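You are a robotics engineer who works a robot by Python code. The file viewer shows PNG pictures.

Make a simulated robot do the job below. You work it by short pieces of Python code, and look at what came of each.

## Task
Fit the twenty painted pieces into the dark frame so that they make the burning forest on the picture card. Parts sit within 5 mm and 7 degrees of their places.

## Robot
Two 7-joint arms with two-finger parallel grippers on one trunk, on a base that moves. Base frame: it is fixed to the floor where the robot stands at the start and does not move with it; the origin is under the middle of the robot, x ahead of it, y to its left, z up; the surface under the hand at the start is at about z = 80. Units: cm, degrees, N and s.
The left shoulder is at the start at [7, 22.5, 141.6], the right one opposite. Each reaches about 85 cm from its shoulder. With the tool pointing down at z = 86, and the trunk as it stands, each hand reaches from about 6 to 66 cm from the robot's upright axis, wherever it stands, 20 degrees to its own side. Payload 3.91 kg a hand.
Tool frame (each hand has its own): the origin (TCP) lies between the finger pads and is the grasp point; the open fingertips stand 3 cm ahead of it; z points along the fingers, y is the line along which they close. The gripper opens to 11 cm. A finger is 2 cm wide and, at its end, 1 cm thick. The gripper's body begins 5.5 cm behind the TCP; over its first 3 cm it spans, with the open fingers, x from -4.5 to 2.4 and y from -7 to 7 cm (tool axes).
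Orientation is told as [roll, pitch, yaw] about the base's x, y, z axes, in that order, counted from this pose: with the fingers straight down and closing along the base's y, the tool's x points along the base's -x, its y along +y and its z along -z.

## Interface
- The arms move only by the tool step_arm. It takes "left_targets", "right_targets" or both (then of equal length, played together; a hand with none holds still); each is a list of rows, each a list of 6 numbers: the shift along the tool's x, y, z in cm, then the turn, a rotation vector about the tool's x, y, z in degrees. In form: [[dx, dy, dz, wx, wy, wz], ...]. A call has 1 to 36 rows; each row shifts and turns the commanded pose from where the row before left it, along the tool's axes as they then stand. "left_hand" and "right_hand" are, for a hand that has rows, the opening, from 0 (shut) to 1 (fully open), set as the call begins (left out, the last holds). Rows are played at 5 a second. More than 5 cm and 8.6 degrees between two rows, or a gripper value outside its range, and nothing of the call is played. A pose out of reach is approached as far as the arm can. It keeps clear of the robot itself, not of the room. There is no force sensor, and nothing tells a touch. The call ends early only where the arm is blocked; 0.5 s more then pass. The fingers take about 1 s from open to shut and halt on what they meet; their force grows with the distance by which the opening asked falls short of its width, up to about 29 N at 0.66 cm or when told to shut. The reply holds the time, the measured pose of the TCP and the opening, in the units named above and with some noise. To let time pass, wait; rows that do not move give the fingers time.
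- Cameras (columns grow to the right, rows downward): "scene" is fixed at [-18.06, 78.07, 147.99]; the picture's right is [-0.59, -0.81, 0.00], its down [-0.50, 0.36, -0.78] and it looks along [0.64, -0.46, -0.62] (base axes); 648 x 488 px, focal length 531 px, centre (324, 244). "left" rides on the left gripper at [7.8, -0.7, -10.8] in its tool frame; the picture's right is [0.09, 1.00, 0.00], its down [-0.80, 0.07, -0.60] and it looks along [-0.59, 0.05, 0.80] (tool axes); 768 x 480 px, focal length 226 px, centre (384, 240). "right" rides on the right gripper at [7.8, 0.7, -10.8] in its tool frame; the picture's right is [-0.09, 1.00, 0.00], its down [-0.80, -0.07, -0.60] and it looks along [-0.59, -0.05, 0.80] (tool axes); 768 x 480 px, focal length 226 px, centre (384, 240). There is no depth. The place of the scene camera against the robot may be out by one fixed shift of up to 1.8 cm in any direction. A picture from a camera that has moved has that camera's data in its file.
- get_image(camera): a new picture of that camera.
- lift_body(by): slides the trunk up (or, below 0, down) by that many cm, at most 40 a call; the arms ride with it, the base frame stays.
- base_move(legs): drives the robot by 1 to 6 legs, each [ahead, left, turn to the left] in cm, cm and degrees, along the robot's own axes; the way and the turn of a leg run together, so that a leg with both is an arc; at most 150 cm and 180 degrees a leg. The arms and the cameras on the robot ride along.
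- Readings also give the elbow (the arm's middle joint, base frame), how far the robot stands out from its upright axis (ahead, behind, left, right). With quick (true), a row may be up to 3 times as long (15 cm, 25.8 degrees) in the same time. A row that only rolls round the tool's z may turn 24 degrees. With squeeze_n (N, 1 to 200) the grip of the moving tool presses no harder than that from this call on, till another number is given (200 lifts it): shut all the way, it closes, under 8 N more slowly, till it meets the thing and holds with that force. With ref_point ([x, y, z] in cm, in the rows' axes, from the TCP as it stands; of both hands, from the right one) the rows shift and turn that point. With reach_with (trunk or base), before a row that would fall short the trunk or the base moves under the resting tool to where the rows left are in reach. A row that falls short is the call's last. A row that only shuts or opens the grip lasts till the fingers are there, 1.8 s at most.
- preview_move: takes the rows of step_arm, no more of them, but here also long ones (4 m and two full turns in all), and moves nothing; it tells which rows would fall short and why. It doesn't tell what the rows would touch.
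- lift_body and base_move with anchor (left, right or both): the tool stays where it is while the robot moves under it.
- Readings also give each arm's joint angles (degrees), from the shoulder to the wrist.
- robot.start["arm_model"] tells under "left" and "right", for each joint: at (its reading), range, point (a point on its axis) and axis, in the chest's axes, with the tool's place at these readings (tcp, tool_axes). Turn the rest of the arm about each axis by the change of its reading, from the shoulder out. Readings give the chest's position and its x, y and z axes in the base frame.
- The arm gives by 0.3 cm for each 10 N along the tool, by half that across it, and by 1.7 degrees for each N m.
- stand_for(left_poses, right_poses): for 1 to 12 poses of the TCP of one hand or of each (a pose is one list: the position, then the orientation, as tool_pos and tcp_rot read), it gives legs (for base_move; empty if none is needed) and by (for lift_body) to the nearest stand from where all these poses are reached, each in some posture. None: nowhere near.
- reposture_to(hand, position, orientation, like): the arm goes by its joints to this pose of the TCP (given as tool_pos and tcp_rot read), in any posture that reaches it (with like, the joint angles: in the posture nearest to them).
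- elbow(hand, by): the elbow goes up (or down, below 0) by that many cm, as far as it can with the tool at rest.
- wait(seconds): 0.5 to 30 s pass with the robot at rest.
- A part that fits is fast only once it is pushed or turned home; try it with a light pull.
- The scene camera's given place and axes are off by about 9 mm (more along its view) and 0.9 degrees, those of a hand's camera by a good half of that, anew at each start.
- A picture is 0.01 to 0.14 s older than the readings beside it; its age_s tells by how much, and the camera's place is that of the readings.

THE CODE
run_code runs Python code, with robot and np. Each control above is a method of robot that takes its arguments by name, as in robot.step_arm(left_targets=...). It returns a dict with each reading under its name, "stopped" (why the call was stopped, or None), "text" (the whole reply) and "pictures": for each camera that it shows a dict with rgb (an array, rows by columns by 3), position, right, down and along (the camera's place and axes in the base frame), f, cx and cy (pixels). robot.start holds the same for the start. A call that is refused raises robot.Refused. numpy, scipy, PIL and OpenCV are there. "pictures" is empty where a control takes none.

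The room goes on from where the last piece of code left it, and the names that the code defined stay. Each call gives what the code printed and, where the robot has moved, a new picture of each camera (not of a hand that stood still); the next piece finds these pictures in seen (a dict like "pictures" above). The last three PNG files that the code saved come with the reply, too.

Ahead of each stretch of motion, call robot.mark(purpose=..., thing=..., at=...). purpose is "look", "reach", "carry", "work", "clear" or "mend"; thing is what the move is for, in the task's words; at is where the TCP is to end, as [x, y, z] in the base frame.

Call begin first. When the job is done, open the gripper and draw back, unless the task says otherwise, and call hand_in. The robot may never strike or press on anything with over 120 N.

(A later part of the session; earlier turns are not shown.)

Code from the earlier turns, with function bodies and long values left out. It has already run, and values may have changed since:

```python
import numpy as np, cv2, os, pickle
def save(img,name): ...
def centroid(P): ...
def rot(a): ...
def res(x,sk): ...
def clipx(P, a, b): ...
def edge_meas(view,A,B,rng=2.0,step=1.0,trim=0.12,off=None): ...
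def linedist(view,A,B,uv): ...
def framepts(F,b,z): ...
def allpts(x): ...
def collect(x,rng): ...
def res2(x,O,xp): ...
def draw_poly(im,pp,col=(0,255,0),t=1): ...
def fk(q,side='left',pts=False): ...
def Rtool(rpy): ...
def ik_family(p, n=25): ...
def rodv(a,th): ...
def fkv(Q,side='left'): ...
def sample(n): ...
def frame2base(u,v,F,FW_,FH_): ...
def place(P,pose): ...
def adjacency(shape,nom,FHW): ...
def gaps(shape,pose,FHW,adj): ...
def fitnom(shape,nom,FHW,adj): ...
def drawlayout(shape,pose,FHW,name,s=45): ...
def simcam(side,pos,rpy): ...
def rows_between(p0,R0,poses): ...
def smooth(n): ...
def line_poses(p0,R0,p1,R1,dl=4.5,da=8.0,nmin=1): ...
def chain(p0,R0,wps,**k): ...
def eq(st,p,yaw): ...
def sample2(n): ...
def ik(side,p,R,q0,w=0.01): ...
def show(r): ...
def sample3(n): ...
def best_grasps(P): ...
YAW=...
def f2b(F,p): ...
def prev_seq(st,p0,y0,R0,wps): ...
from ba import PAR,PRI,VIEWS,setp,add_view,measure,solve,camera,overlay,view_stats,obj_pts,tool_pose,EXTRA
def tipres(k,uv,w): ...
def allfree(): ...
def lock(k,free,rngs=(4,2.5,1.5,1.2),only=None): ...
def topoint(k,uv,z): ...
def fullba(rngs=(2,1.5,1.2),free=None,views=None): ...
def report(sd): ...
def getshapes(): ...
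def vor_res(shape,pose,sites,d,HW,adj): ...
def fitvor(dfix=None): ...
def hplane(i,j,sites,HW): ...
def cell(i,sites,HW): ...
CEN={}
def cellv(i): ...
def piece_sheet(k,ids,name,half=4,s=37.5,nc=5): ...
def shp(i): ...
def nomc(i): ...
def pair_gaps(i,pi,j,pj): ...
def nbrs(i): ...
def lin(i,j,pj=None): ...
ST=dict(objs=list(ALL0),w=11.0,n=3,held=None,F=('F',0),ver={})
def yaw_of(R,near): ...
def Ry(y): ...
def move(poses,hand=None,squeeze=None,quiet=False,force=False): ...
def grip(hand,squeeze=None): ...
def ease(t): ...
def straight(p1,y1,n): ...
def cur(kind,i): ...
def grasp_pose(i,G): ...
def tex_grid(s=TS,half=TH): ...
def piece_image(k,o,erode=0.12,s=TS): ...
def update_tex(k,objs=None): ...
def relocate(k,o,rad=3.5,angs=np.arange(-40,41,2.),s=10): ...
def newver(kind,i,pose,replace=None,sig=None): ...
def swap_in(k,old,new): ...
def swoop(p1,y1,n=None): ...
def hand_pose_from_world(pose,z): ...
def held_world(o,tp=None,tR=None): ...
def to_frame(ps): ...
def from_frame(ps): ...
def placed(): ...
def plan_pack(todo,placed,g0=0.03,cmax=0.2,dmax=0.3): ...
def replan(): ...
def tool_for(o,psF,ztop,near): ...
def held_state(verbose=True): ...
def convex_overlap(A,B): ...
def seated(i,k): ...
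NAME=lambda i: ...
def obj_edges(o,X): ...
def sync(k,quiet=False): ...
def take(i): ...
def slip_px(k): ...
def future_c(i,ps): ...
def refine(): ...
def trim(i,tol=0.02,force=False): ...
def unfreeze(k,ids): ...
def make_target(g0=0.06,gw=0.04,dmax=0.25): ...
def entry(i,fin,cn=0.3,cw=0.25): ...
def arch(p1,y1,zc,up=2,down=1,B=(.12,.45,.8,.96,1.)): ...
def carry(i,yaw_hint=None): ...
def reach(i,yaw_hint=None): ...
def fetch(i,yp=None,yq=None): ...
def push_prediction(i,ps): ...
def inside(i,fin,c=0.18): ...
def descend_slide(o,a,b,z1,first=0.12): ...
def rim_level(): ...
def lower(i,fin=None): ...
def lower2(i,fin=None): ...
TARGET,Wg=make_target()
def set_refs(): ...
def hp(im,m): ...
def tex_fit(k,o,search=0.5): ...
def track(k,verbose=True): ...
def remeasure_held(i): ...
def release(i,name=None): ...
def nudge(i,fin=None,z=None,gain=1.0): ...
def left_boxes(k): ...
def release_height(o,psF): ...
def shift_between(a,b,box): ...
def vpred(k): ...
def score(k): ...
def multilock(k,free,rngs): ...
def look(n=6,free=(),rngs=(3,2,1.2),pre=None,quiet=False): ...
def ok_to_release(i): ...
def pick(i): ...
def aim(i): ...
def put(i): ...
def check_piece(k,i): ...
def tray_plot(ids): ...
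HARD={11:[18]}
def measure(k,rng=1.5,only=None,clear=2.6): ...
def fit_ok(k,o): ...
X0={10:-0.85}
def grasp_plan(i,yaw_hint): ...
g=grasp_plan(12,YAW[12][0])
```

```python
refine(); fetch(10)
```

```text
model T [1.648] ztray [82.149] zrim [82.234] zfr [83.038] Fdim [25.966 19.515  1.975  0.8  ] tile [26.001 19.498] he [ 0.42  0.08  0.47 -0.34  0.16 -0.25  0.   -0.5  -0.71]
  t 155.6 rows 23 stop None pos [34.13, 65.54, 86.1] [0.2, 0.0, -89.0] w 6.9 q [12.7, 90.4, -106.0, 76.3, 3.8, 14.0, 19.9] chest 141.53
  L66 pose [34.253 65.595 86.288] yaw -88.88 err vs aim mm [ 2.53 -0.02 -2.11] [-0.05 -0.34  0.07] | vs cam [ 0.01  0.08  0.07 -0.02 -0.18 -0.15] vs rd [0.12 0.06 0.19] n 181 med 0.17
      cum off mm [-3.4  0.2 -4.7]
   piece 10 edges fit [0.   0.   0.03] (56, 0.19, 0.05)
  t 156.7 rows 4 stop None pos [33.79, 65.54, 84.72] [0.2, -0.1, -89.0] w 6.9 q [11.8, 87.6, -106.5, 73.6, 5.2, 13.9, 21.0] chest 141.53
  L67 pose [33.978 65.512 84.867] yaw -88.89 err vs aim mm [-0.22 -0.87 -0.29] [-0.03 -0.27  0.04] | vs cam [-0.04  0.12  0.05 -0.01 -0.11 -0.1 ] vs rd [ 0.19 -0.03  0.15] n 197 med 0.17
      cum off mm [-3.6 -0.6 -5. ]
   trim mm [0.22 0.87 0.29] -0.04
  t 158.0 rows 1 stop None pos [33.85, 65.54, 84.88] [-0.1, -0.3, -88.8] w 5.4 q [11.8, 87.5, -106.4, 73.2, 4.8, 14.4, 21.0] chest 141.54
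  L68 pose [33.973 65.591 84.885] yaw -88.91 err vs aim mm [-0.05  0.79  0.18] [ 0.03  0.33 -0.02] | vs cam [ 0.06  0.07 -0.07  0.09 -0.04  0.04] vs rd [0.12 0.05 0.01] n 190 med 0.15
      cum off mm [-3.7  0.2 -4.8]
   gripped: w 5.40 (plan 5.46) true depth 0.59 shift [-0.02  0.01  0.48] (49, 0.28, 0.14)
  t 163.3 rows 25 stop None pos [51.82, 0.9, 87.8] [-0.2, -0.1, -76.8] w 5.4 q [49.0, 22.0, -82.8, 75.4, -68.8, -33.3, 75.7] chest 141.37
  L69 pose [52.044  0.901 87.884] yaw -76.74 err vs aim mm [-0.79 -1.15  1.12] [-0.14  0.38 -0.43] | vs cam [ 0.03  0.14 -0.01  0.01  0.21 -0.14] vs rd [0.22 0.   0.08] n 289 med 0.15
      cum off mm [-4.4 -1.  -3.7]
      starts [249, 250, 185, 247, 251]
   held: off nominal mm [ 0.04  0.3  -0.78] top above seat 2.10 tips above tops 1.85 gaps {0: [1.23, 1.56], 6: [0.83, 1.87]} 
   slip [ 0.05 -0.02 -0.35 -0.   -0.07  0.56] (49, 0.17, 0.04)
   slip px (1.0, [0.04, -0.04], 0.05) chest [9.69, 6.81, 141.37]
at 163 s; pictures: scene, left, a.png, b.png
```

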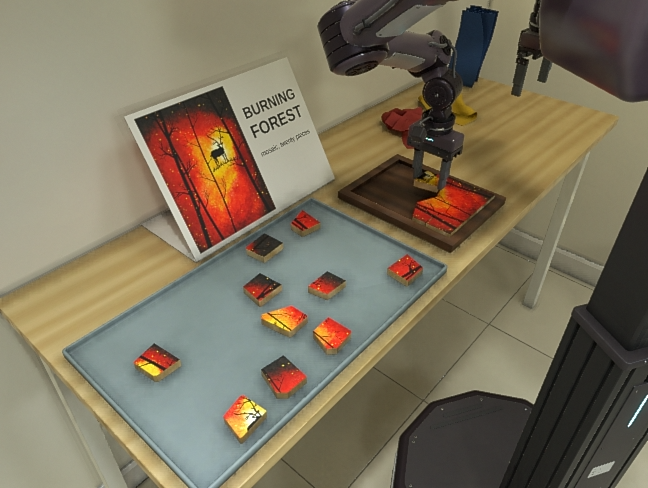

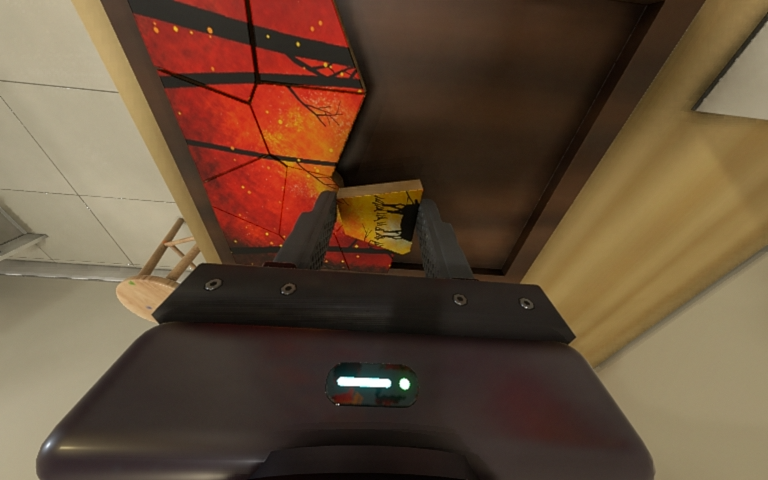

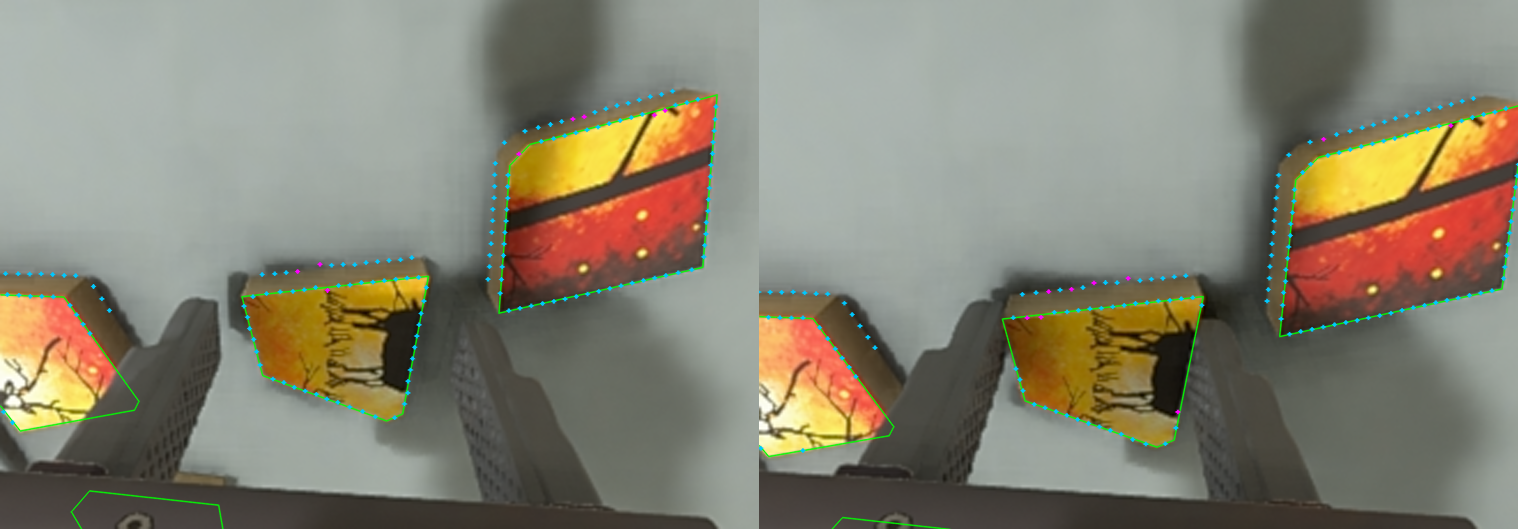

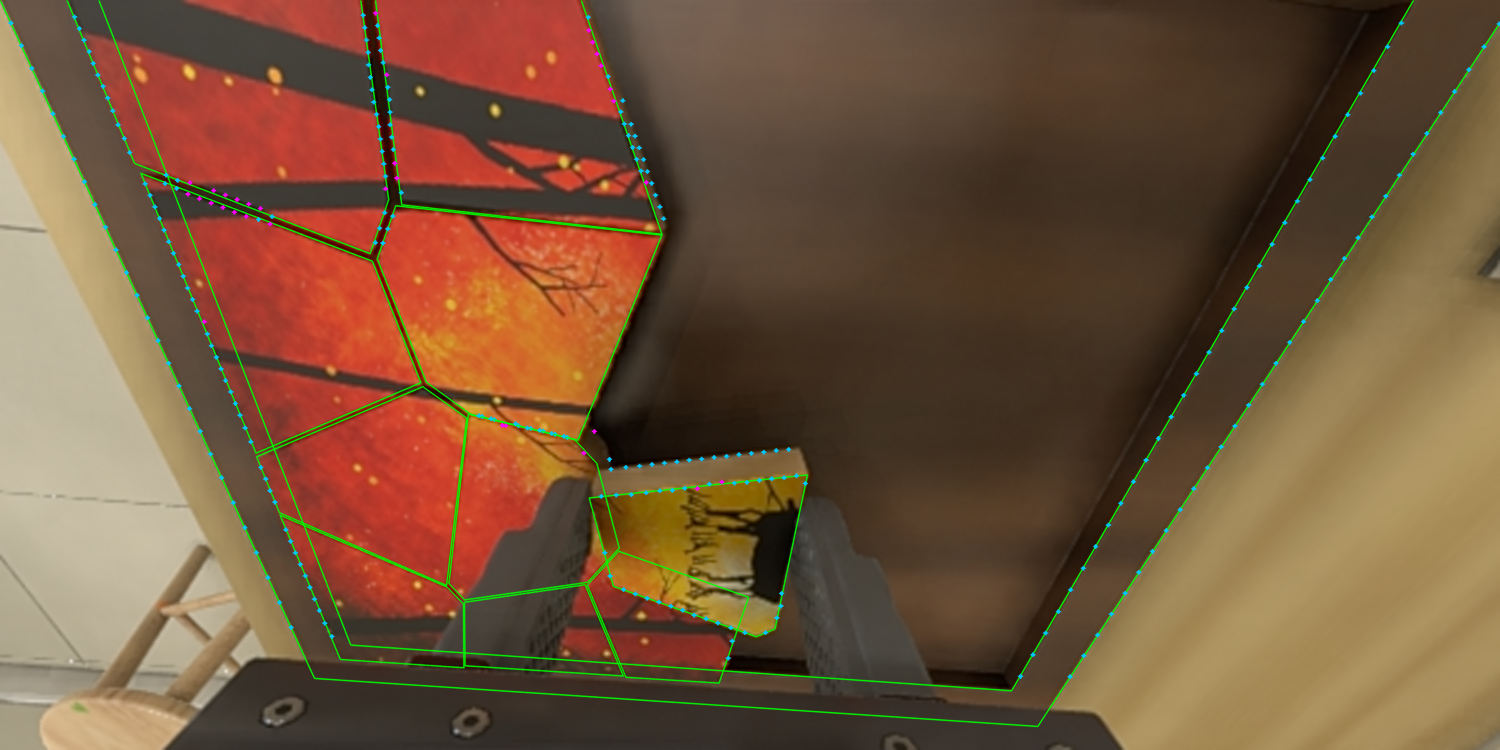

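```python
track(ST['k']); held_state(); k=put(10)
```

```text
paint check 9:[-0.1 -0.3 -0.2] 18:[ 0.2 -0.4  0. ]* 8:[ 0.   0.1 -0.1] 11:[-0.4  0.2 -0.1] 1:[ 0.2 -0.1  0.2] 14:[ 0.2 -0.2 -0.1] 0:[-0.1 -0.4 -0.1] 6:[ 0.  -0.1  0.1]
   held: off nominal mm [ 0.07  0.3  -0.77] top above seat 2.10 tips above tops 1.85 gaps {0: [1.26, 1.58], 6: [0.84, 1.88]} 
   slip [ 0.05 -0.02 -0.35 -0.   -0.07  0.56] (49, 0.17, 0.04)
   plan: entry [2. 2. 0.] wall 90.0  drop 0.71 rim level 0.79
  t 166.0 rows 10 stop None pos [51.78, 0.86, 86.53] [0.3, -0.2, -75.9] w 5.4 q [47.9, 21.3, -83.5, 73.4, -66.1, -33.9, 74.5] chest 141.37
  L70 pose [51.953  0.919 86.472] yaw -75.83 err vs aim mm [-0.26  0.98 -0.15] [-0.1  -0.16  0.13] | vs cam [ 0.03  0.15  0.06 -0.01  0.2  -0.04] vs rd [ 0.17  0.06 -0.06] n 299 med 0.18
      cum off mm [-4.7  0.  -3.9]
      starts [254, 192, 201, 248, 257]
   paint check 9:[-0.1 -0.1 -0.3] 8:[-0.   0.3 -0.2] 11:[-0.4  0.3 -0.1]* 1:[0.2 0.  0.2] 14:[ 0.2 -0.  -0. ] 6:[-0.   0.  -0.2] 18:[-0.1  0.2 -0. ]
   held: off nominal mm [-0.54  1.12  0.52] top above seat 0.70 tips above tops 0.43 gaps {0: [1.01, 0.7], 6: [2.0, 2.0]} 
   slip [ 0.01 -0.02  0.03 -0.   -0.02  0.01] (48, 0.24, 0.08)
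   slip px (1.0, [0.02, -0.05], 0.06) chest [9.68, 6.82, 141.37]
   release ok? True off target [-0.05  1.36  0.52] above release height -0.01
  t 166.8 rows 1 stop None pos [51.82, 0.81, 86.37] [0.3, -0.2, -75.9] w 6.38 q [47.9, 21.2, -83.5, 73.1, -66.0, -33.8, 74.3] chest 141.37
  L71 pose [51.98   0.925 86.413] yaw -75.82 err vs aim mm [ 0.33  0.07 -0.58] [-0.02  0.11  0.  ] | vs cam [ 0.02  0.04 -0.04 -0.03  0.21 -0.1 ] vs rd [0.16 0.11 0.04] n 304 med 0.18
      cum off mm [-4.4  0.1 -4.4]
      starts [260, 260, 197, 265, 265]
   paint check 9:[-0.1 -0.1 -0. ] 8:[-0.   0.3 -0.2] 1:[0.2 0.  0.2] 14:[ 0.2 -0.   0. ] 6:[ 0.   0.2 -0.1] 18:[-0.   0.2 -0. ] 11:[0.  0.1 0. ] 10:[ 0.2 -0.   0.1]
   SEATED 10 off nominal mm [-0.1   1.14  0.36] gaps {0: [1.43, 1.19], 6: [2.09, 2.21]} dz,tilt [-0.03 -1.92  1.53] +- [0.07 0.43 0.6 ] (42, 0.22, 0.0)
at 167 s; pictures: scene, left, a.png, b.png
```

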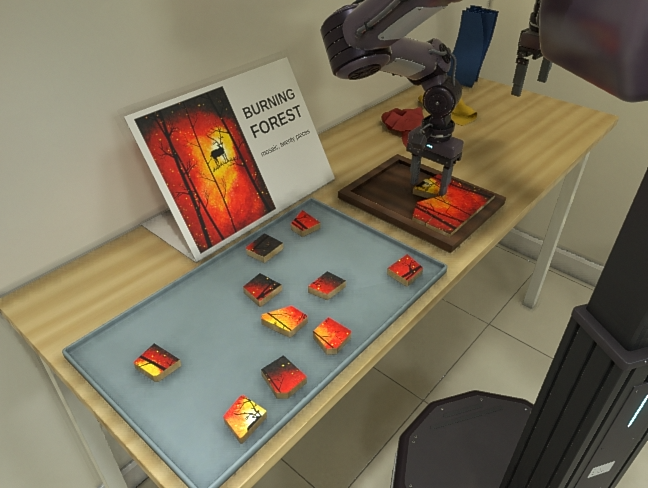

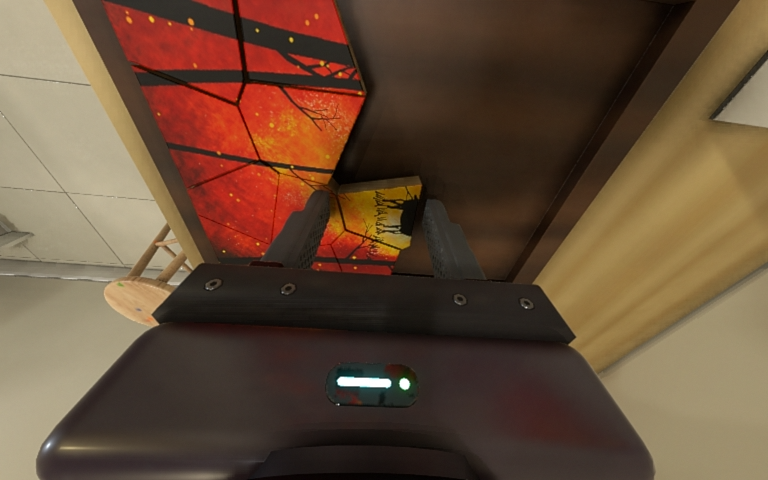

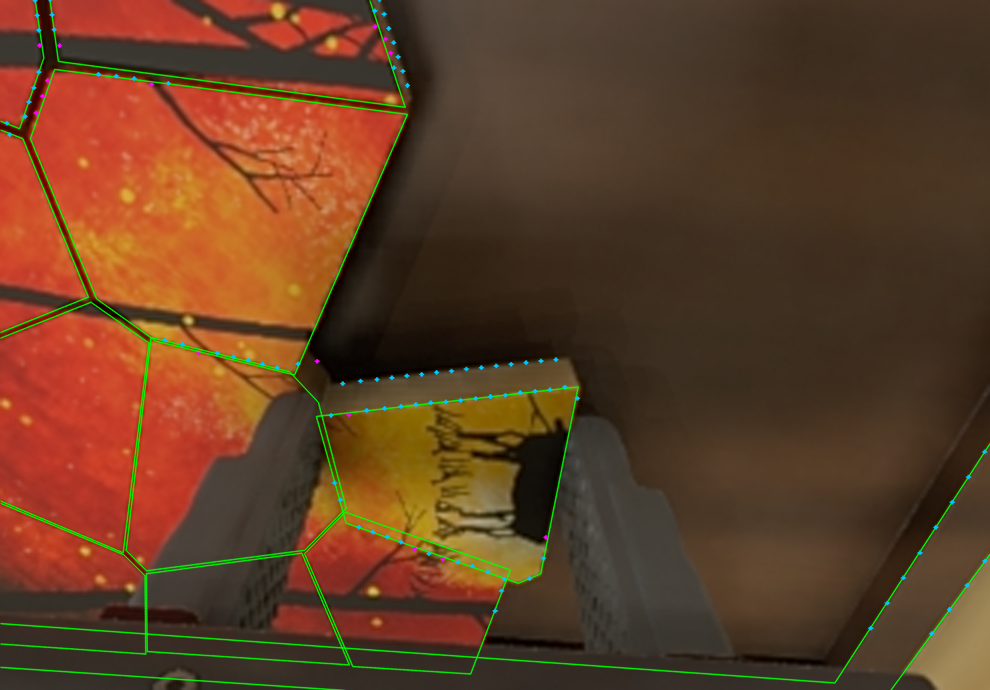

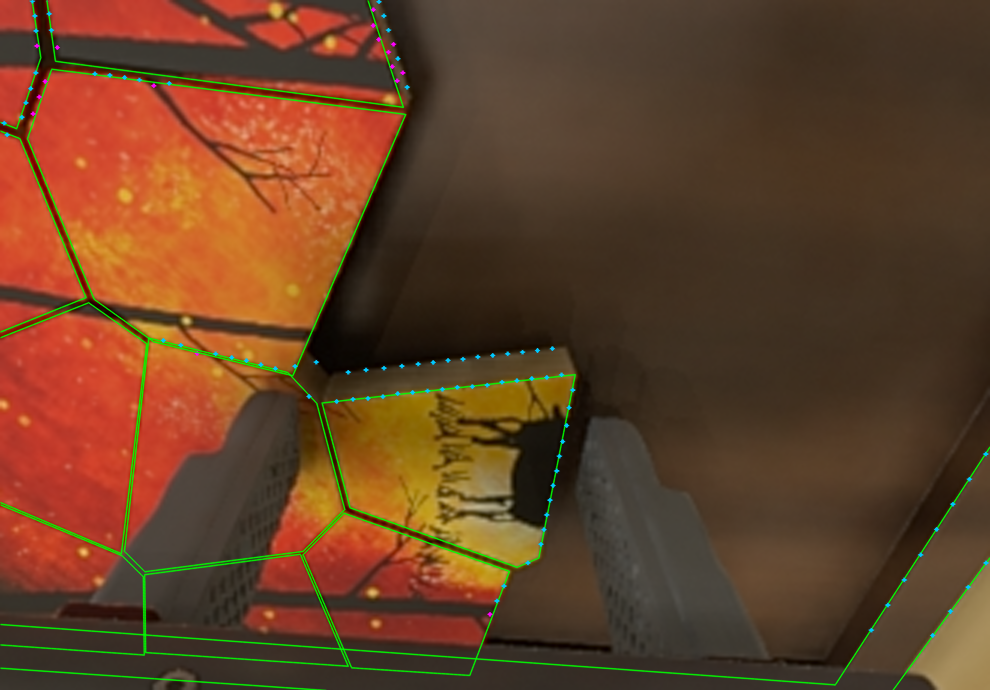

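```python
refine(); fetch(12)
```

```text
model T [1.646] ztray [82.142] zrim [82.228] zfr [83.035] Fdim [25.983 19.522  1.975  0.8  ] tile [26.002 19.494] he [ 0.41  0.08  0.48 -0.35  0.15 -0.25  0.   -0.54 -0.7 ]
  t 171.2 rows 18 stop None pos [36.39, 48.4, 86.53] [-0.1, 0.2, -101.8] w 6.97 q [22.2, 92.6, -99.8, 103.6, -12.6, -11.1, 8.2] chest 141.33
  L72 pose [36.698 48.439 86.603] yaw -101.57 err vs aim mm [-1.06  0.58  1.11] [ 0.33 -0.07  0.45] | vs cam [-0.07  0.1   0.07  0.07 -0.01  0.07] vs rd [0.31 0.04 0.07] n 310 med 0.19
      cum off mm [-5.5  0.6 -3.3]
      starts [206, 181, 207, 185, 206]
   piece 12 edges fit [ 0. -0.  0.] (61, 0.18, 0.07)
  t 172.3 rows 4 stop None pos [36.57, 48.22, 84.8] [0.1, -0.2, -102.2] w 6.97 q [21.3, 89.4, -100.3, 100.4, -10.8, -10.6, 7.9] chest 141.33
  L73 pose [36.672 48.323 84.908] yaw -102.10 err vs aim mm [-1.34 -0.58  0.18] [-0.09 -0.25 -0.08] | vs cam [ 0.04  0.06  0.12  0.07 -0.11  0.13] vs rd [0.1  0.1  0.11] n 340 med 0.18
      cum off mm [-6.8  0.  -3.1]
      starts [236, 233, 236, 172, 236]
   trim mm [ 1.34  0.58 -0.18] 0.08
  t 173.7 rows 1 stop None pos [36.53, 48.33, 85.0] [0.0, 0.0, -102.1] w 5.37 q [21.4, 89.5, -100.2, 100.5, -11.2, -10.7, 8.0] chest 141.33
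  L74 pose [36.711 48.336 84.972] yaw -102.09 err vs aim mm [0.39 0.14 0.64] [0.13 0.15 0.01] | vs cam [ 0.06  0.02 -0.02  0.12 -0.03  0.17] vs rd [ 0.18  0.01 -0.03] n 324 med 0.15
      cum off mm [-6.4  0.2 -2.4]
      starts [225, 225, 225, 165, 225]
   gripped: w 5.37 (plan 5.44) true depth 0.50 shift [-0.08  0.05  0.05] (57, 0.12, 0.04)
  t 180.7 rows 31 stop None pos [51.92, 4.79, 87.88] [-0.4, 0.1, 79.7] w 5.37 q [58.4, 28.3, -99.0, 83.2, -61.3, -24.8, -121.6] chest 141.62
  L75 pose [51.995  4.6   87.95 ] yaw -280.31 err vs aim mm [-1.08 -2.4   0.88] [-0.29 -0.13 -0.14] | vs cam [-0.04 -0.18 -0.01 -0.08  0.2   0.02] vs rd [ 0.08 -0.19  0.07] n 295 med 0.08
      cum off mm [-7.5 -2.2 -1.5]
   held: off nominal mm [ 3.39  2.14 -0.19] top above seat 2.09 tips above tops 1.92 gaps {0: [4.92, 4.9], 18: [2.4, 2.91], 10: [1.04, 1.64]} 
   slip [-0.   -0.01 -0.05  0.   -0.07 -0.15] (57, 0.07, 0.02)
   slip px (0.99, [0.01, -0.08], 0.08) chest [9.8, 6.79, 141.62]
at 181 s; pictures: scene, left, a.png, b.png
```

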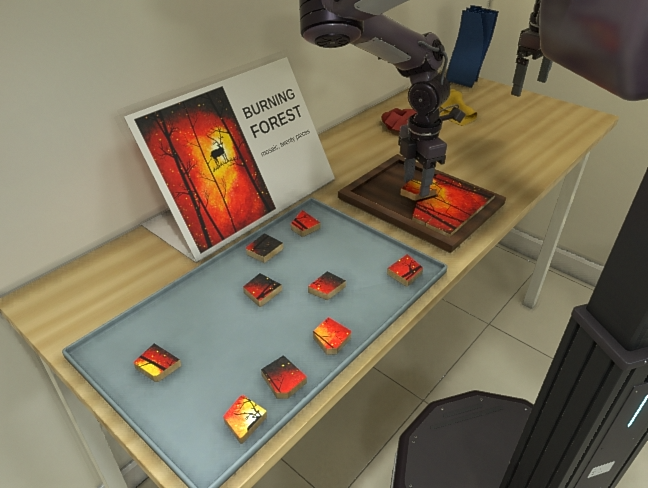

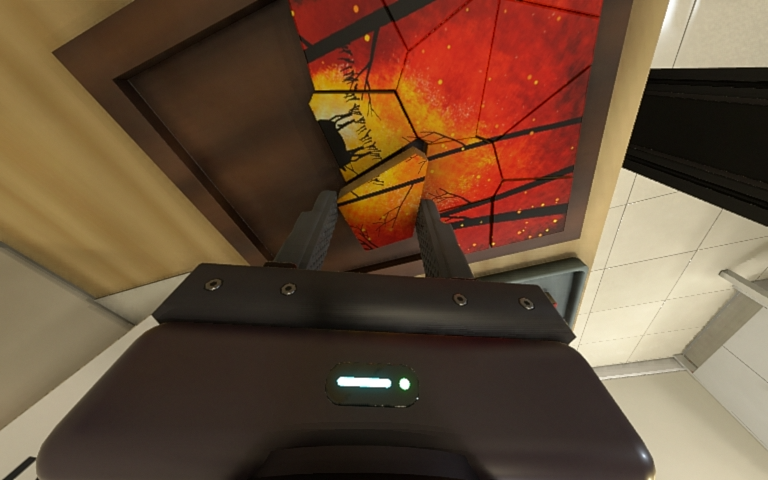

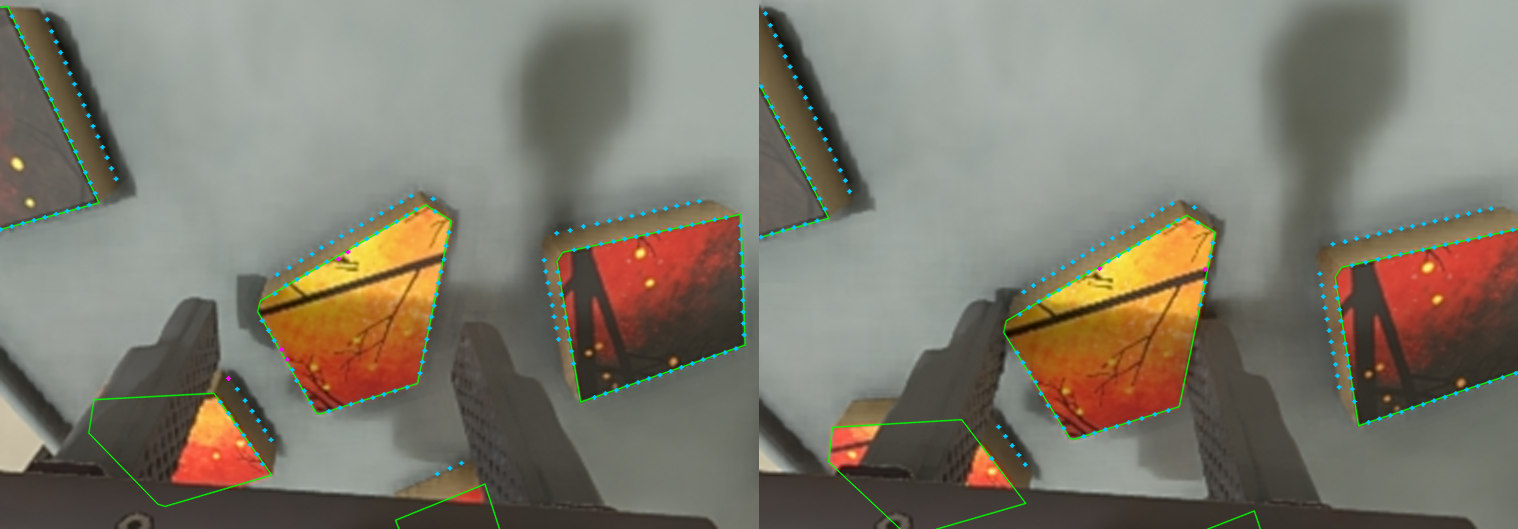

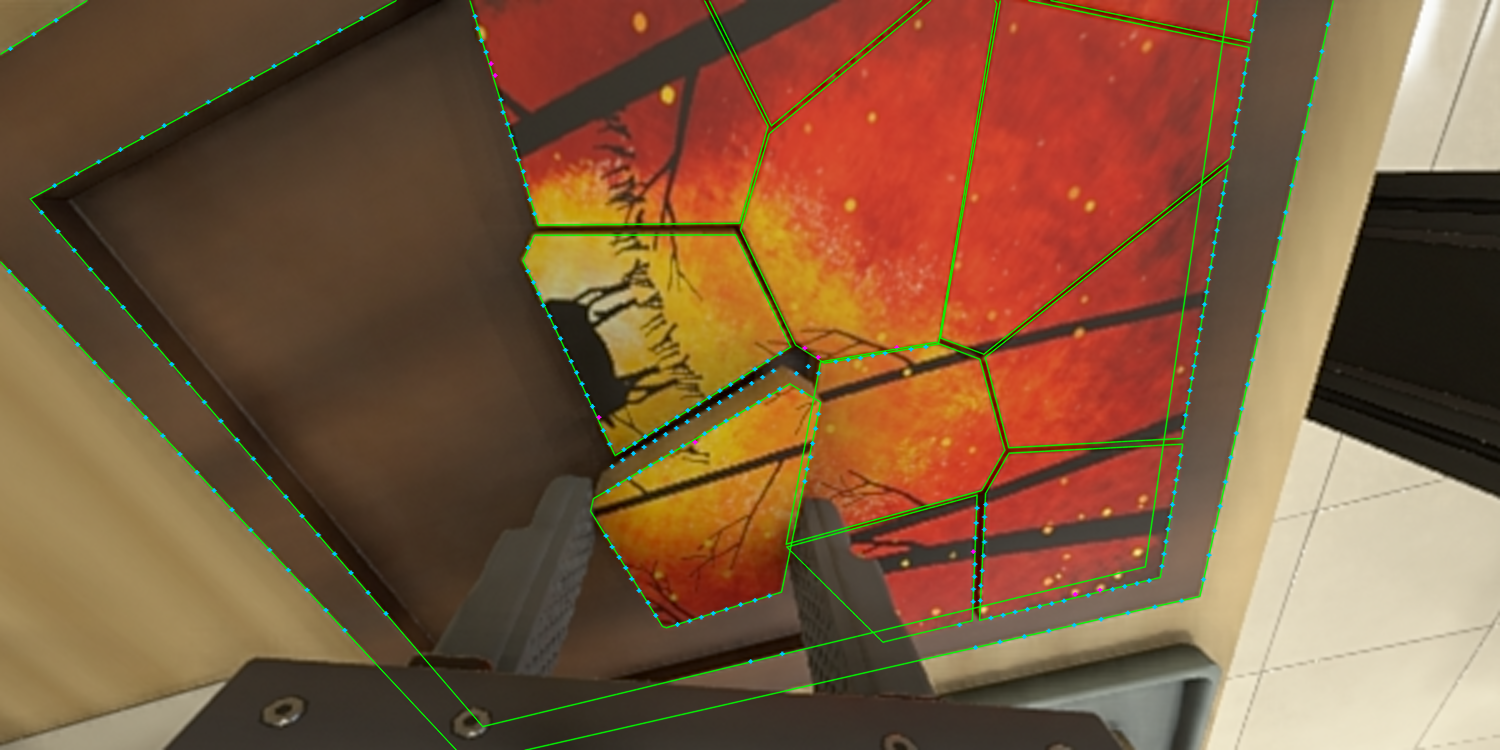

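```python
track(ST['k']); held_state(); print(TARGET[12]-np.r_[CEN[12],0]); k=put(12)
```

```text
paint check 8:[-0.1  0.3 -0.1] 1:[0.2 0.3 0.1] 14:[ 0.1  0.1 -0.1] 0:[-0.1 -0.3  0.1] 6:[-0.1  0.1 -0.2] 18:[0.1 0.2 0. ] 11:[ 0.  -0.2 -0.9] 10:[ 0.  -0.1 -0. ]
   held: off nominal mm [ 3.39  2.14 -0.19] top above seat 2.09 tips above tops 1.92 gaps {0: [4.92, 4.9], 18: [2.4, 2.91], 10: [1.04, 1.64]} 
   slip [-0.   -0.01 -0.05  0.   -0.07 -0.15] (57, 0.07, 0.02)
[-0.07909867 -0.08166966  0.        ]
   plan: entry [5.7 5.2 0. ] wall 90.0  drop 0.62 rim level 0.79
  t 182.8 rows 10 stop None pos [51.46, 4.34, 86.42] [0.2, -0.1, 79.7] w 5.37 q [57.2, 26.2, -99.7, 79.9, -60.0, -24.4, -122.7] chest 141.62
  L76 pose [51.645  4.16  86.476] yaw -280.31 err vs aim mm [-0.2  -0.43 -0.09] [ 0.02  0.34 -0.19] | vs cam [ 0.06 -0.15  0.04 -0.08  0.01  0.01] vs rd [ 0.19 -0.18  0.06] n 269 med 0.10
      cum off mm [-7.7 -2.7 -1.6]
   paint check 8:[-0.1  0.4 -0.1]* 1:[0.2 0.3 0.1] 14:[ 0.1  0.2 -0. ] 0:[-0.1 -0.7  0.2]* 6:[-0.   0.1 -0.2] 18:[-0.4  0.2 -0.5]* 10:[ 0.1 -0.8 -0.7]*
   held: off nominal mm [-1.24 -1.01 -0.27] top above seat 0.62 tips above tops 0.44 gaps {0: [-0.01, 0.01], 18: [-0.04, 0.03], 10: [0.04, 0.05]} 
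   slip [ 0.   -0.   -0.12  0.01 -0.12 -0.34] (39, 0.07, 0.03)
   slip px (0.99, [0.02, -0.07], 0.09) chest [9.81, 6.8, 141.62]
   release ok? True off target [-0.45 -0.19 -0.27] above release height 0.00
  t 183.8 rows 1 stop None pos [51.48, 4.35, 86.47] [0.3, -0.1, 79.7] w 6.37 q [57.3, 26.2, -99.6, 79.9, -60.1, -24.3, -122.7] chest 141.62
  L77 pose [51.656  4.179 86.519] yaw -280.35 err vs aim mm [0.12 0.16 0.42] [-0.01  0.03 -0.03] | vs cam [ 0.05 -0.14  0.04 -0.09 -0.03 -0.02] vs rd [ 0.18 -0.17  0.05] n 323 med 0.13
      cum off mm [-7.6 -2.5 -1.2]
   paint check 1:[0.1 0.5 0.1]* 14:[ 0.   0.3 -0. ] 6:[-0.1  0.2 -0.2] 8:[-0.   0.1 -0. ] 0:[-0.1  0.1 -0. ] 18:[-0.1  0.1 -0.1] 10:[-0.  -0.1 -0.2] 12:[-0.1  0.3  0.1]
   SEATED 12 off nominal mm [-1.01 -1.19 -0.4 ] gaps {0: [0.03, 0.07], 18: [0.16, 0.36], 10: [-0.23, -0.09]} dz,tilt [-0.02  1.44  1.92] +- [0.04 0.44 0.54] (26, 0.23, 0.35)
at 184 s; pictures: scene, left, a.png, b.png
```

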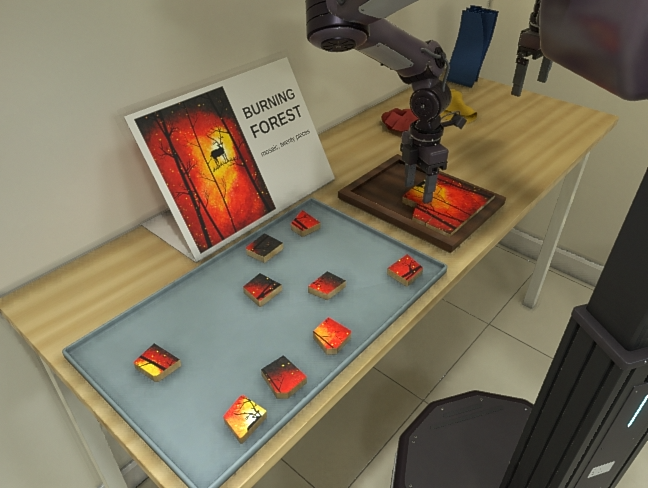

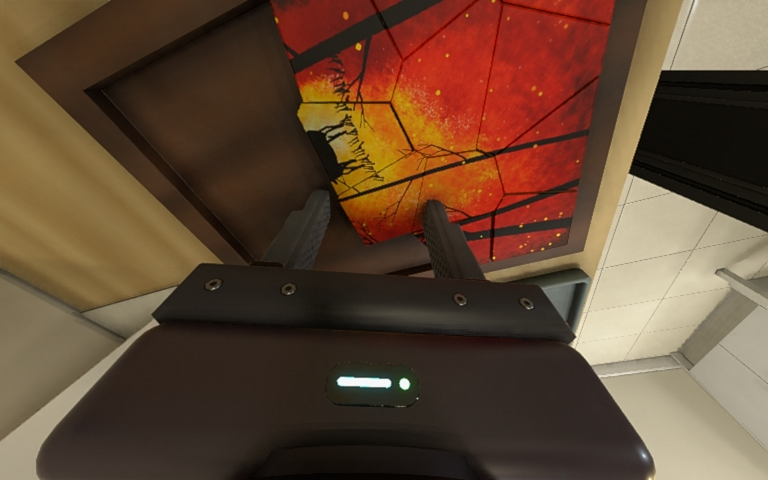

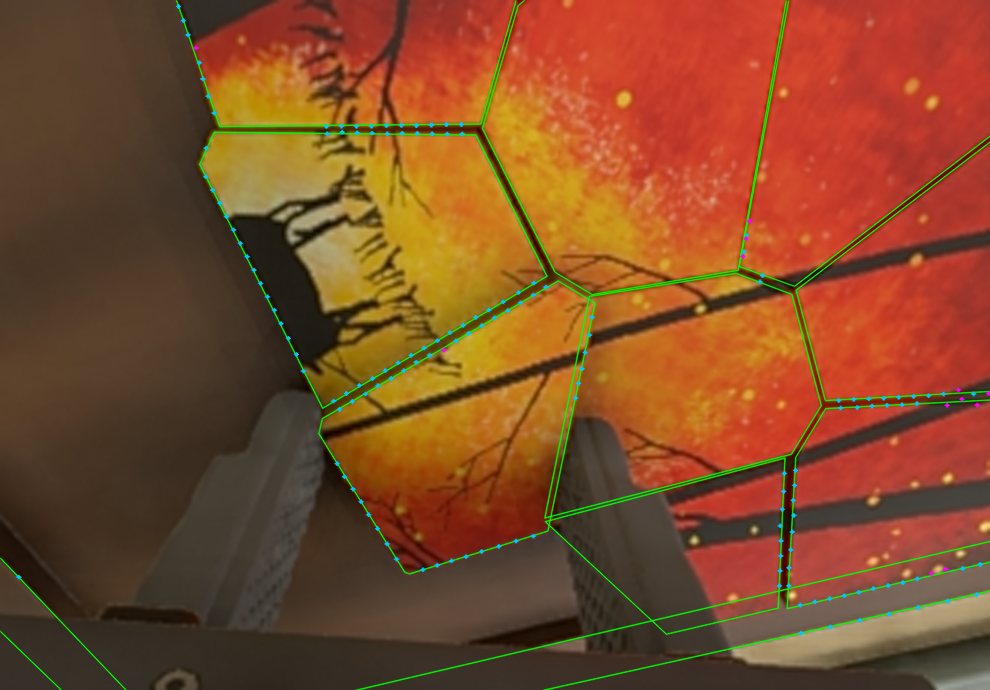

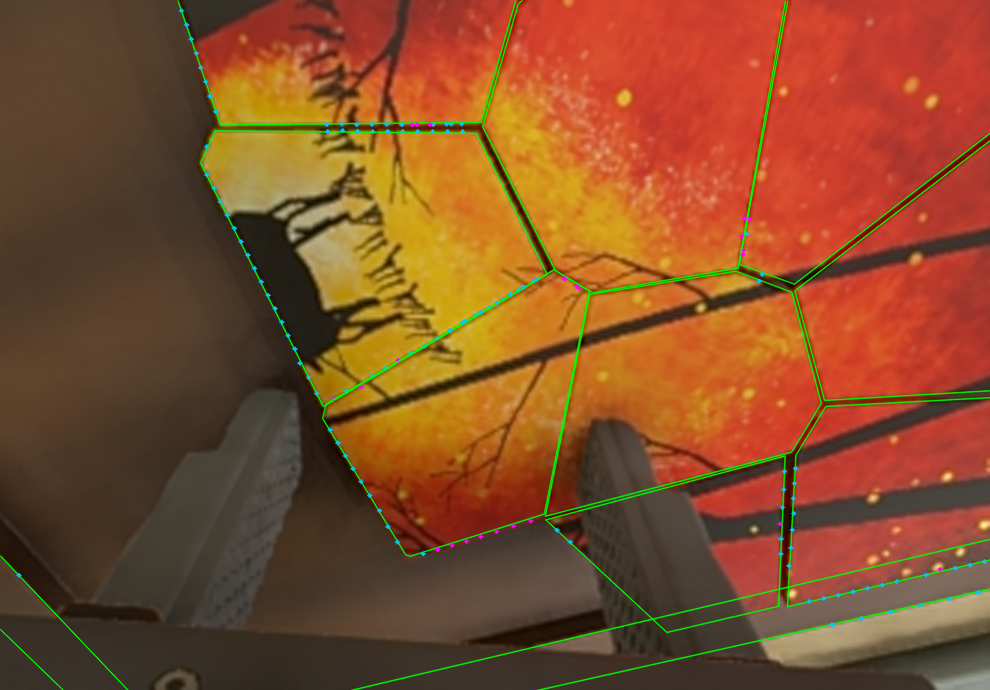

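```python
sc=[k for k in VIEWS if VIEWS[k]['cam']=='scene']; print(sc)
c=camera(sc[-1]) if sc else seen['scene']
def rayz(c,u,v):
    d=np.array(c['along'])+np.array(c['right'])*(u-c['cx'])/c['f']+np.array(c['down'])*(v-c['cy'])/c['f']; return np.array(c['position']),d
def onz(c,u,v,z):
    o,d=rayz(c,u,v); return o+d*(z-o[2])/d[2]
zt=80.2
BL=onz(c,199,262,zt); BR=onz(c,334,178,zt); print(BL,BR)
e=(BR-BL)/np.linalg.norm(BR-BL)
tops=[]
for B,(u,v) in((BL,(124,116)),(BR,(288,58))):
    o,d=rayz(c,u,v); t=((B-o)@e)/(d@e); tops.append(o+d*t); print(o+d*t)
nrm=np.cross(e,tops[1]-BR); nrm/=np.linalg.norm(nrm); nrm*=-np.sign(nrm[0]); print('normal',nrm)
def card_clear(p,y):
    R_=Ry(y); pts=np.array([[x,yy,z] for x in(5.5,10.5) for yy in(-3.5,2.5) for z in(-8.5,-13.5)]+[[x,yy,z] for x in(-4.5,2.4) for yy in(-7,7) for z in(-5.5,-8.5)])@R_.T+p
    return ((pts-BR)@nrm).min()
rest=[4,5,15,17,19,3,16,13,7]
for i in rest:
    g=grasp_plan(i,YAW[i][0]); p,y=grasp_pose(i,g); yq=g['ang']+PAR[ST['F']][2]
    print(i,p.round(1),'pick',round(y,1),'place',round((yq+180)%360-180,1),'card clearance',round(card_clear(p,y),1),'flipped',round(card_clear(p,y+180),1), 'frame pos',from_frame(TARGET[i]).round(1))
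    print('    alternatives',[(k_,round(s_,1),round(g_['ang']),round(g_['sl'],1),round(g_['x0'],1)) for s_,k_,g_ in best_grasps(shp(i))],'theta',PAR[cur('t',i)][2].round(1))
```

```text
['S0']
[61.14197452 53.25553369 80.2       ] [71.40695348 12.87496836 80.2       ]
[ 76.13207406  57.06610581 106.2831862 ]
[ 85.13769647  16.36540458 106.17461792]
normal [-0.85084244 -0.21628919  0.47883832]
4 [58.6 30.3 84.9] pick 6.9 place -165.0 card clearance 7.3 flipped 3.9 frame pos [49.8  9.7 13.5]
    alternatives [('edge', np.float64(3.1), -177, np.float64(3.1), np.float64(0.0)), ('vert', np.float64(10.0), 115, 0, np.float64(1.0)), ('edge', np.float64(34.3), -91, np.float64(25.5), np.float64(0.0))] theta -174.7
5 [41.1 69.7 84.9] pick -159.4 place -166.5 card clearance 10.4 flipped 13.7 frame pos [57.9 -3.6 13.5]
    alternatives [('edge', np.float64(0.1), 0, np.float64(0.1), np.float64(0.0)), ('vert', np.float64(13.5), 81, 0, np.float64(-1.6))] theta 20.6
15 [24.6 63.1 84.9] pick -68.0 place -73.1 card clearance 27.2 flipped 27.4 frame pos [57.1  1.1 13.5]
    alternatives [('edge', np.float64(5.7), 91, np.float64(5.7), np.float64(0.0)), ('vert', np.float64(12.0), -14, 0, np.float64(-1.5))] theta 18.6
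17 [30.  43.8 84.9] pick -72.6 place 109.2 card clearance 27.1 flipped 27.2 frame pos [56.4  6.  13.5]
    alternatives [('edge', np.float64(1.6), 95, np.float64(1.6), np.float64(0.0)), ('vert', np.float64(11.4), 166, 0, np.float64(-1.3))] theta -168.3
19 [35.2 22.5 84.9] pick -78.8 place 15.1 card clearance 27.4 flipped 27.3 frame pos [55.  10.8 13.5]
    alternatives [('edge', np.float64(3.2), 0, np.float64(3.2), np.float64(0.0)), ('vert', np.float64(13.2), -103, 0, np.float64(-1.6))] theta -80.3
3 [56.5 41.2 84.9] pick -161.0 place -74.6 card clearance 3.5 flipped 7.0 frame pos [63.3 -2.  13.5]
    alternatives [('edge', np.float64(2.5), 3, np.float64(2.5), np.float64(0.0)), ('edge', np.float64(3.7), -90, np.float64(3.7), np.float64(0.0))] theta -72.9
16 [27.4 54.7 84.9] pick -82.2 place -73.3 card clearance 26.9 flipped 26.7 frame pos [62.1  2.8 13.5]
    alternatives [('edge', np.float64(6.2), 96, np.float64(6.2), np.float64(0.0)), ('edge', np.float64(10.8), -177, np.float64(9.9), np.float64(0.0))] theta 4.6
13 [40.3 37.3 84.9] pick -158.1 place -73.2 card clearance 18.1 flipped 21.3 frame pos [61.4  7.3 13.5]
    alternatives [('edge', np.float64(3.5), -4, np.float64(3.5), np.float64(0.0)), ('edge', np.float64(6.4), 97, np.float64(6.4), np.float64(0.0))] theta -71.4
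7 [46.5 47.7 84.9] pick -72.7 place 11.6 card clearance 12.2 flipped 12.3 frame pos [60.3 11.8 13.5]
    alternatives [('edge', np.float64(3.8), 176, np.float64(3.8), np.float64(0.0)), ('edge', np.float64(14.8), 77, np.float64(12.5), np.float64(0.0))] theta -70.8
at 184 s; pictures: none, as the robot has not moved
```

```python
def opts(i):
    out=[]; th=PAR[cur('t',i)][2]
    for s_,k_,g_ in best_grasps(shp(i)):
        if k_!='edge' or g_['sl']>7: continue
        for n in range(-3,3):
            yp=g_['ang']+th+180*n
            if not -280<yp<58: continue
            g=grasp_plan(i,yp); p,yp=grasp_pose(i,g)
            if card_clear(p,yp)<3.3: continue
            for m in range(-2,3):
                yq=g['ang']+PAR[ST['F']][2]+360*m
                if -322<yq<16 and abs(yq-yp)<200: out.append((round(yp),round(yq),p,np.r_[from_frame(TARGET[i])[:2],87],g['sl']))
    return out
cost=lambda p,y,q,z: max(np.linalg.norm((p-q)[:2])/4.3,abs(y-z)/8.2)+0.01*abs(y-z)
states=[(0,ST['p'],ST['yaw'],[])]
for i in rest:
    new=[]
    for yp,yq,p,q,sl in opts(i):
        c_=[(c0+cost(p0,y0,p,yp)+cost(p,yp,q,yq)+0.2*sl,q,yq,path+[(i,yp,yq)]) for c0,p0,y0,path in states if abs(y0-yp)<205]
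        if c_: new.append(min(c_,key=lambda a:a[0]))
    states=new
for s in sorted(states,key=lambda a:a[0]): print(round(s[0],1),s[3])
print(YAW)
```

```text
256.8 [(4, -173, 15), (5, 21, 13), (15, -68, -73), (17, -73, -251), (19, -259, -165), (3, -161, -75), (16, -82, -73), (13, -77, 8), (7, -73, 12)]
262.0 [(4, -173, 15), (5, 21, 13), (15, -68, -73), (17, -73, -251), (19, -259, -165), (3, -252, -165), (16, -262, -253), (13, -257, -172), (7, -253, -168)]
{9: (-90, -81), 14: (-96, -93), 1: (-50, -141), 8: (-165, -77), 2: (-58, -241), 0: (-87, -93), 18: (5, -173), 11: (-86, 13), 6: (-149, -62), 10: (-84, -72), 12: (-103, -282), 4: (4, -168), 5: (-160, -168), 15: (-69, -75), 17: (-73, -251), 19: (-79, 14), 3: (-158, -72), 16: (-83, -74), 13: (-159, -74), 7: (-73, 12)}
at 184 s; pictures: none, as the robot has not moved
```

```python
plan=[(4,-173,15),(5,21,13),(15,-68,-73),(17,-73,-251),(19,-259,-165),(3,-161,-75),(16,-82,-73),(13,-77,8),(7,-73,12)]
def chain_prev(items):
    way=[]; p0,y0=ST['p'],ST['yaw']
    for i,yp,yq in items:
        g=grasp_plan(i,yp); p,y=grasp_pose(i,g); q=np.r_[from_frame(TARGET[i])[:2],86.4]
        for pp,yy in((p,y),(q,yq)):
            n=int(np.ceil(max(abs(yy-y0)/80,1)))
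            for t in np.arange(1,n+1)/n: way.append((p0+(pp-p0)*t,Ry(y0+(yy-y0)*t)))
            p0,y0=pp,yy
    rows=rows_between(ST['p'],ST['R'],way)
    try: r=robot.preview_move(left_targets=rows); return r['text']
    except Exception as e: return 'ERR '+str(e)
print(chain_prev(plan[:3]))
print(chain_prev(plan[3:6]))
print(chain_prev(plan[6:]))
```

```text
every row is in reach
every row is in reach
every row is in reach
at 184 s; pictures: scene
```

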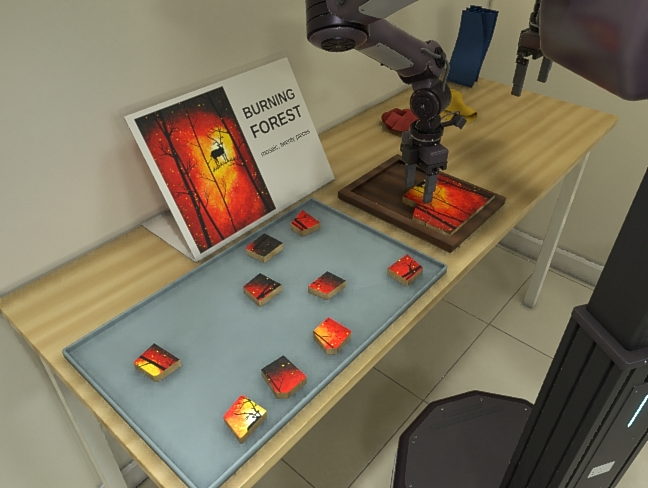

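```python
def tri(rays):
    A=np.zeros((3,3)); b=np.zeros(3)
    for o,d in rays:
        d=d/np.linalg.norm(d); Mx=np.eye(3)-np.outer(d,d); A+=Mx; b+=Mx@o
    x=np.linalg.solve(A,b); return x.round(1),[round(float(np.linalg.norm(np.cross(x-o,d/np.linalg.norm(d)))),2) for o,d in rays]
cs_=camera('S0')
print('BL',tri([rayz(cs_,199,262),rayz(camera('L53'),620,282)]))
print('BR',tri([rayz(cs_,334,178),rayz(camera('L63'),696,152),rayz(camera('L65'),711,157),rayz(camera('L69'),695,109),rayz(camera('L71'),711,118)]))
print(onz(camera('L63'),696,152,80.3),onz(camera('L71'),711,118,80.3),onz(camera('L53'),620,282,80.3))
```

```text
BL (array([61.5, 53.4, 80.2]), [0.27, 0.27])
BR (array([71.3, 12.9, 80.1]), [0.13, 0.04, 0.11, 0.04, 0.08])
[71.12017634 12.8379797  80.3       ] [70.93464828 12.84445891 80.3       ] [61.58726855 53.60724689 80.3       ]
at 184 s; pictures: none, as the robot has not moved
```

```python
for i,yp,yq in plan: YAW[i]=(yp,yq)
HARD[4]=[12]
refine(); fetch(4)
```

```text
model T [1.643] ztray [82.131] zrim [82.219] zfr [83.029] Fdim [25.986 19.53   1.974  0.8  ] tile [26.005 19.495] he [ 0.42  0.08  0.48 -0.34  0.15 -0.26  0.   -0.51 -0.74]
  t 188.3 rows 19 stop None pos [58.43, 30.65, 86.3] [0.0, 0.0, -172.8] w 6.56 q [41.4, 60.8, -79.6, 81.7, -53.2, -16.8, -51.7] chest 141.58
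  L78 pose [58.736 30.511 86.363] yaw -172.84 err vs aim mm [ 1.08  1.77 -1.19] [ 0.02 -0.06  0.3 ] | vs cam [ 0.12  0.02  0.08  0.1  -0.09 -0.11] vs rd [ 0.31 -0.14  0.06] n 345 med 0.18
      cum off mm [-6.5 -0.7 -2.4]
   piece 4 edges fit [-0.    0.    0.01] (56, 0.09, 0.04)
  t 189.4 rows 4 stop None pos [58.17, 30.2, 84.86] [0.0, 0.1, -173.3] w 6.56 q [42.5, 59.0, -82.9, 79.5, -50.9, -16.0, -52.1] chest 141.49
  L79 pose [58.615 30.174 84.908] yaw -173.35 err vs aim mm [-0.12 -1.6   0.29] [-0.03 -0.05 -0.21] | vs cam [ 0.11  0.03 -0.04 -0.08 -0.03 -0.13] vs rd [ 0.45 -0.03  0.05] n 369 med 0.17
      cum off mm [-6.6 -2.3 -2.1]
   trim mm [ 0.12  1.6  -0.29] 0.21
  t 191.1 rows 1 stop None pos [58.14, 30.21, 84.83] [0.0, 0.2, -173.3] w 4.94 q [42.4, 59.1, -82.9, 79.7, -50.7, -16.1, -52.1] chest 141.49
  L80 pose [58.587 30.179 84.874] yaw -173.31 err vs aim mm [-0.28  0.04 -0.35] [ 0.01 -0.17  0.03] | vs cam [ 0.13  0.05  0.01  0.05 -0.05 -0.02] vs rd [ 0.45 -0.03  0.04] n 368 med 0.18
      cum off mm [-6.9 -2.3 -2.4]
   gripped: w 4.94 (plan 5.02) true depth 0.59 shift [ 0.01 -0.15 -0.52] (52, 0.12, 0.0)
  t 197.8 rows 32 stop None pos [49.9, 9.86, 87.95] [-0.2, 0.2, 15.6] w 4.94 q [25.1, 34.4, -54.9, 89.5, -73.7, -48.2, 154.1] chest 141.41
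  L81 pose [49.81   9.786 87.942] yaw 15.59 err vs aim mm [-3.31 -0.05  1.77] [-0.18  0.    0.2 ] | vs cam [-0.2  -0.08  0.13  0.08 -0.04  0.02] vs rd [-0.09 -0.07 -0.01] n 486 med 0.18
      cum off mm [-10.2  -2.3  -0.7]
   held: off nominal mm [-1.01  1.9   0.03] top above seat 2.17 tips above tops 1.91 gaps {12: [3.74, 3.99], 11: [0.37, 0.49], 20: [-1.16, -1.17]} 
   slip [ 0.01 -0.01 -0.17  0.   -0.03 -0.1 ] (51, 0.08, 0.02)
   slip px (0.98, [0.01, -0.01], 0.02) chest [9.63, 6.78, 141.41]
at 198 s; pictures: scene, left, a.png, b.png
```

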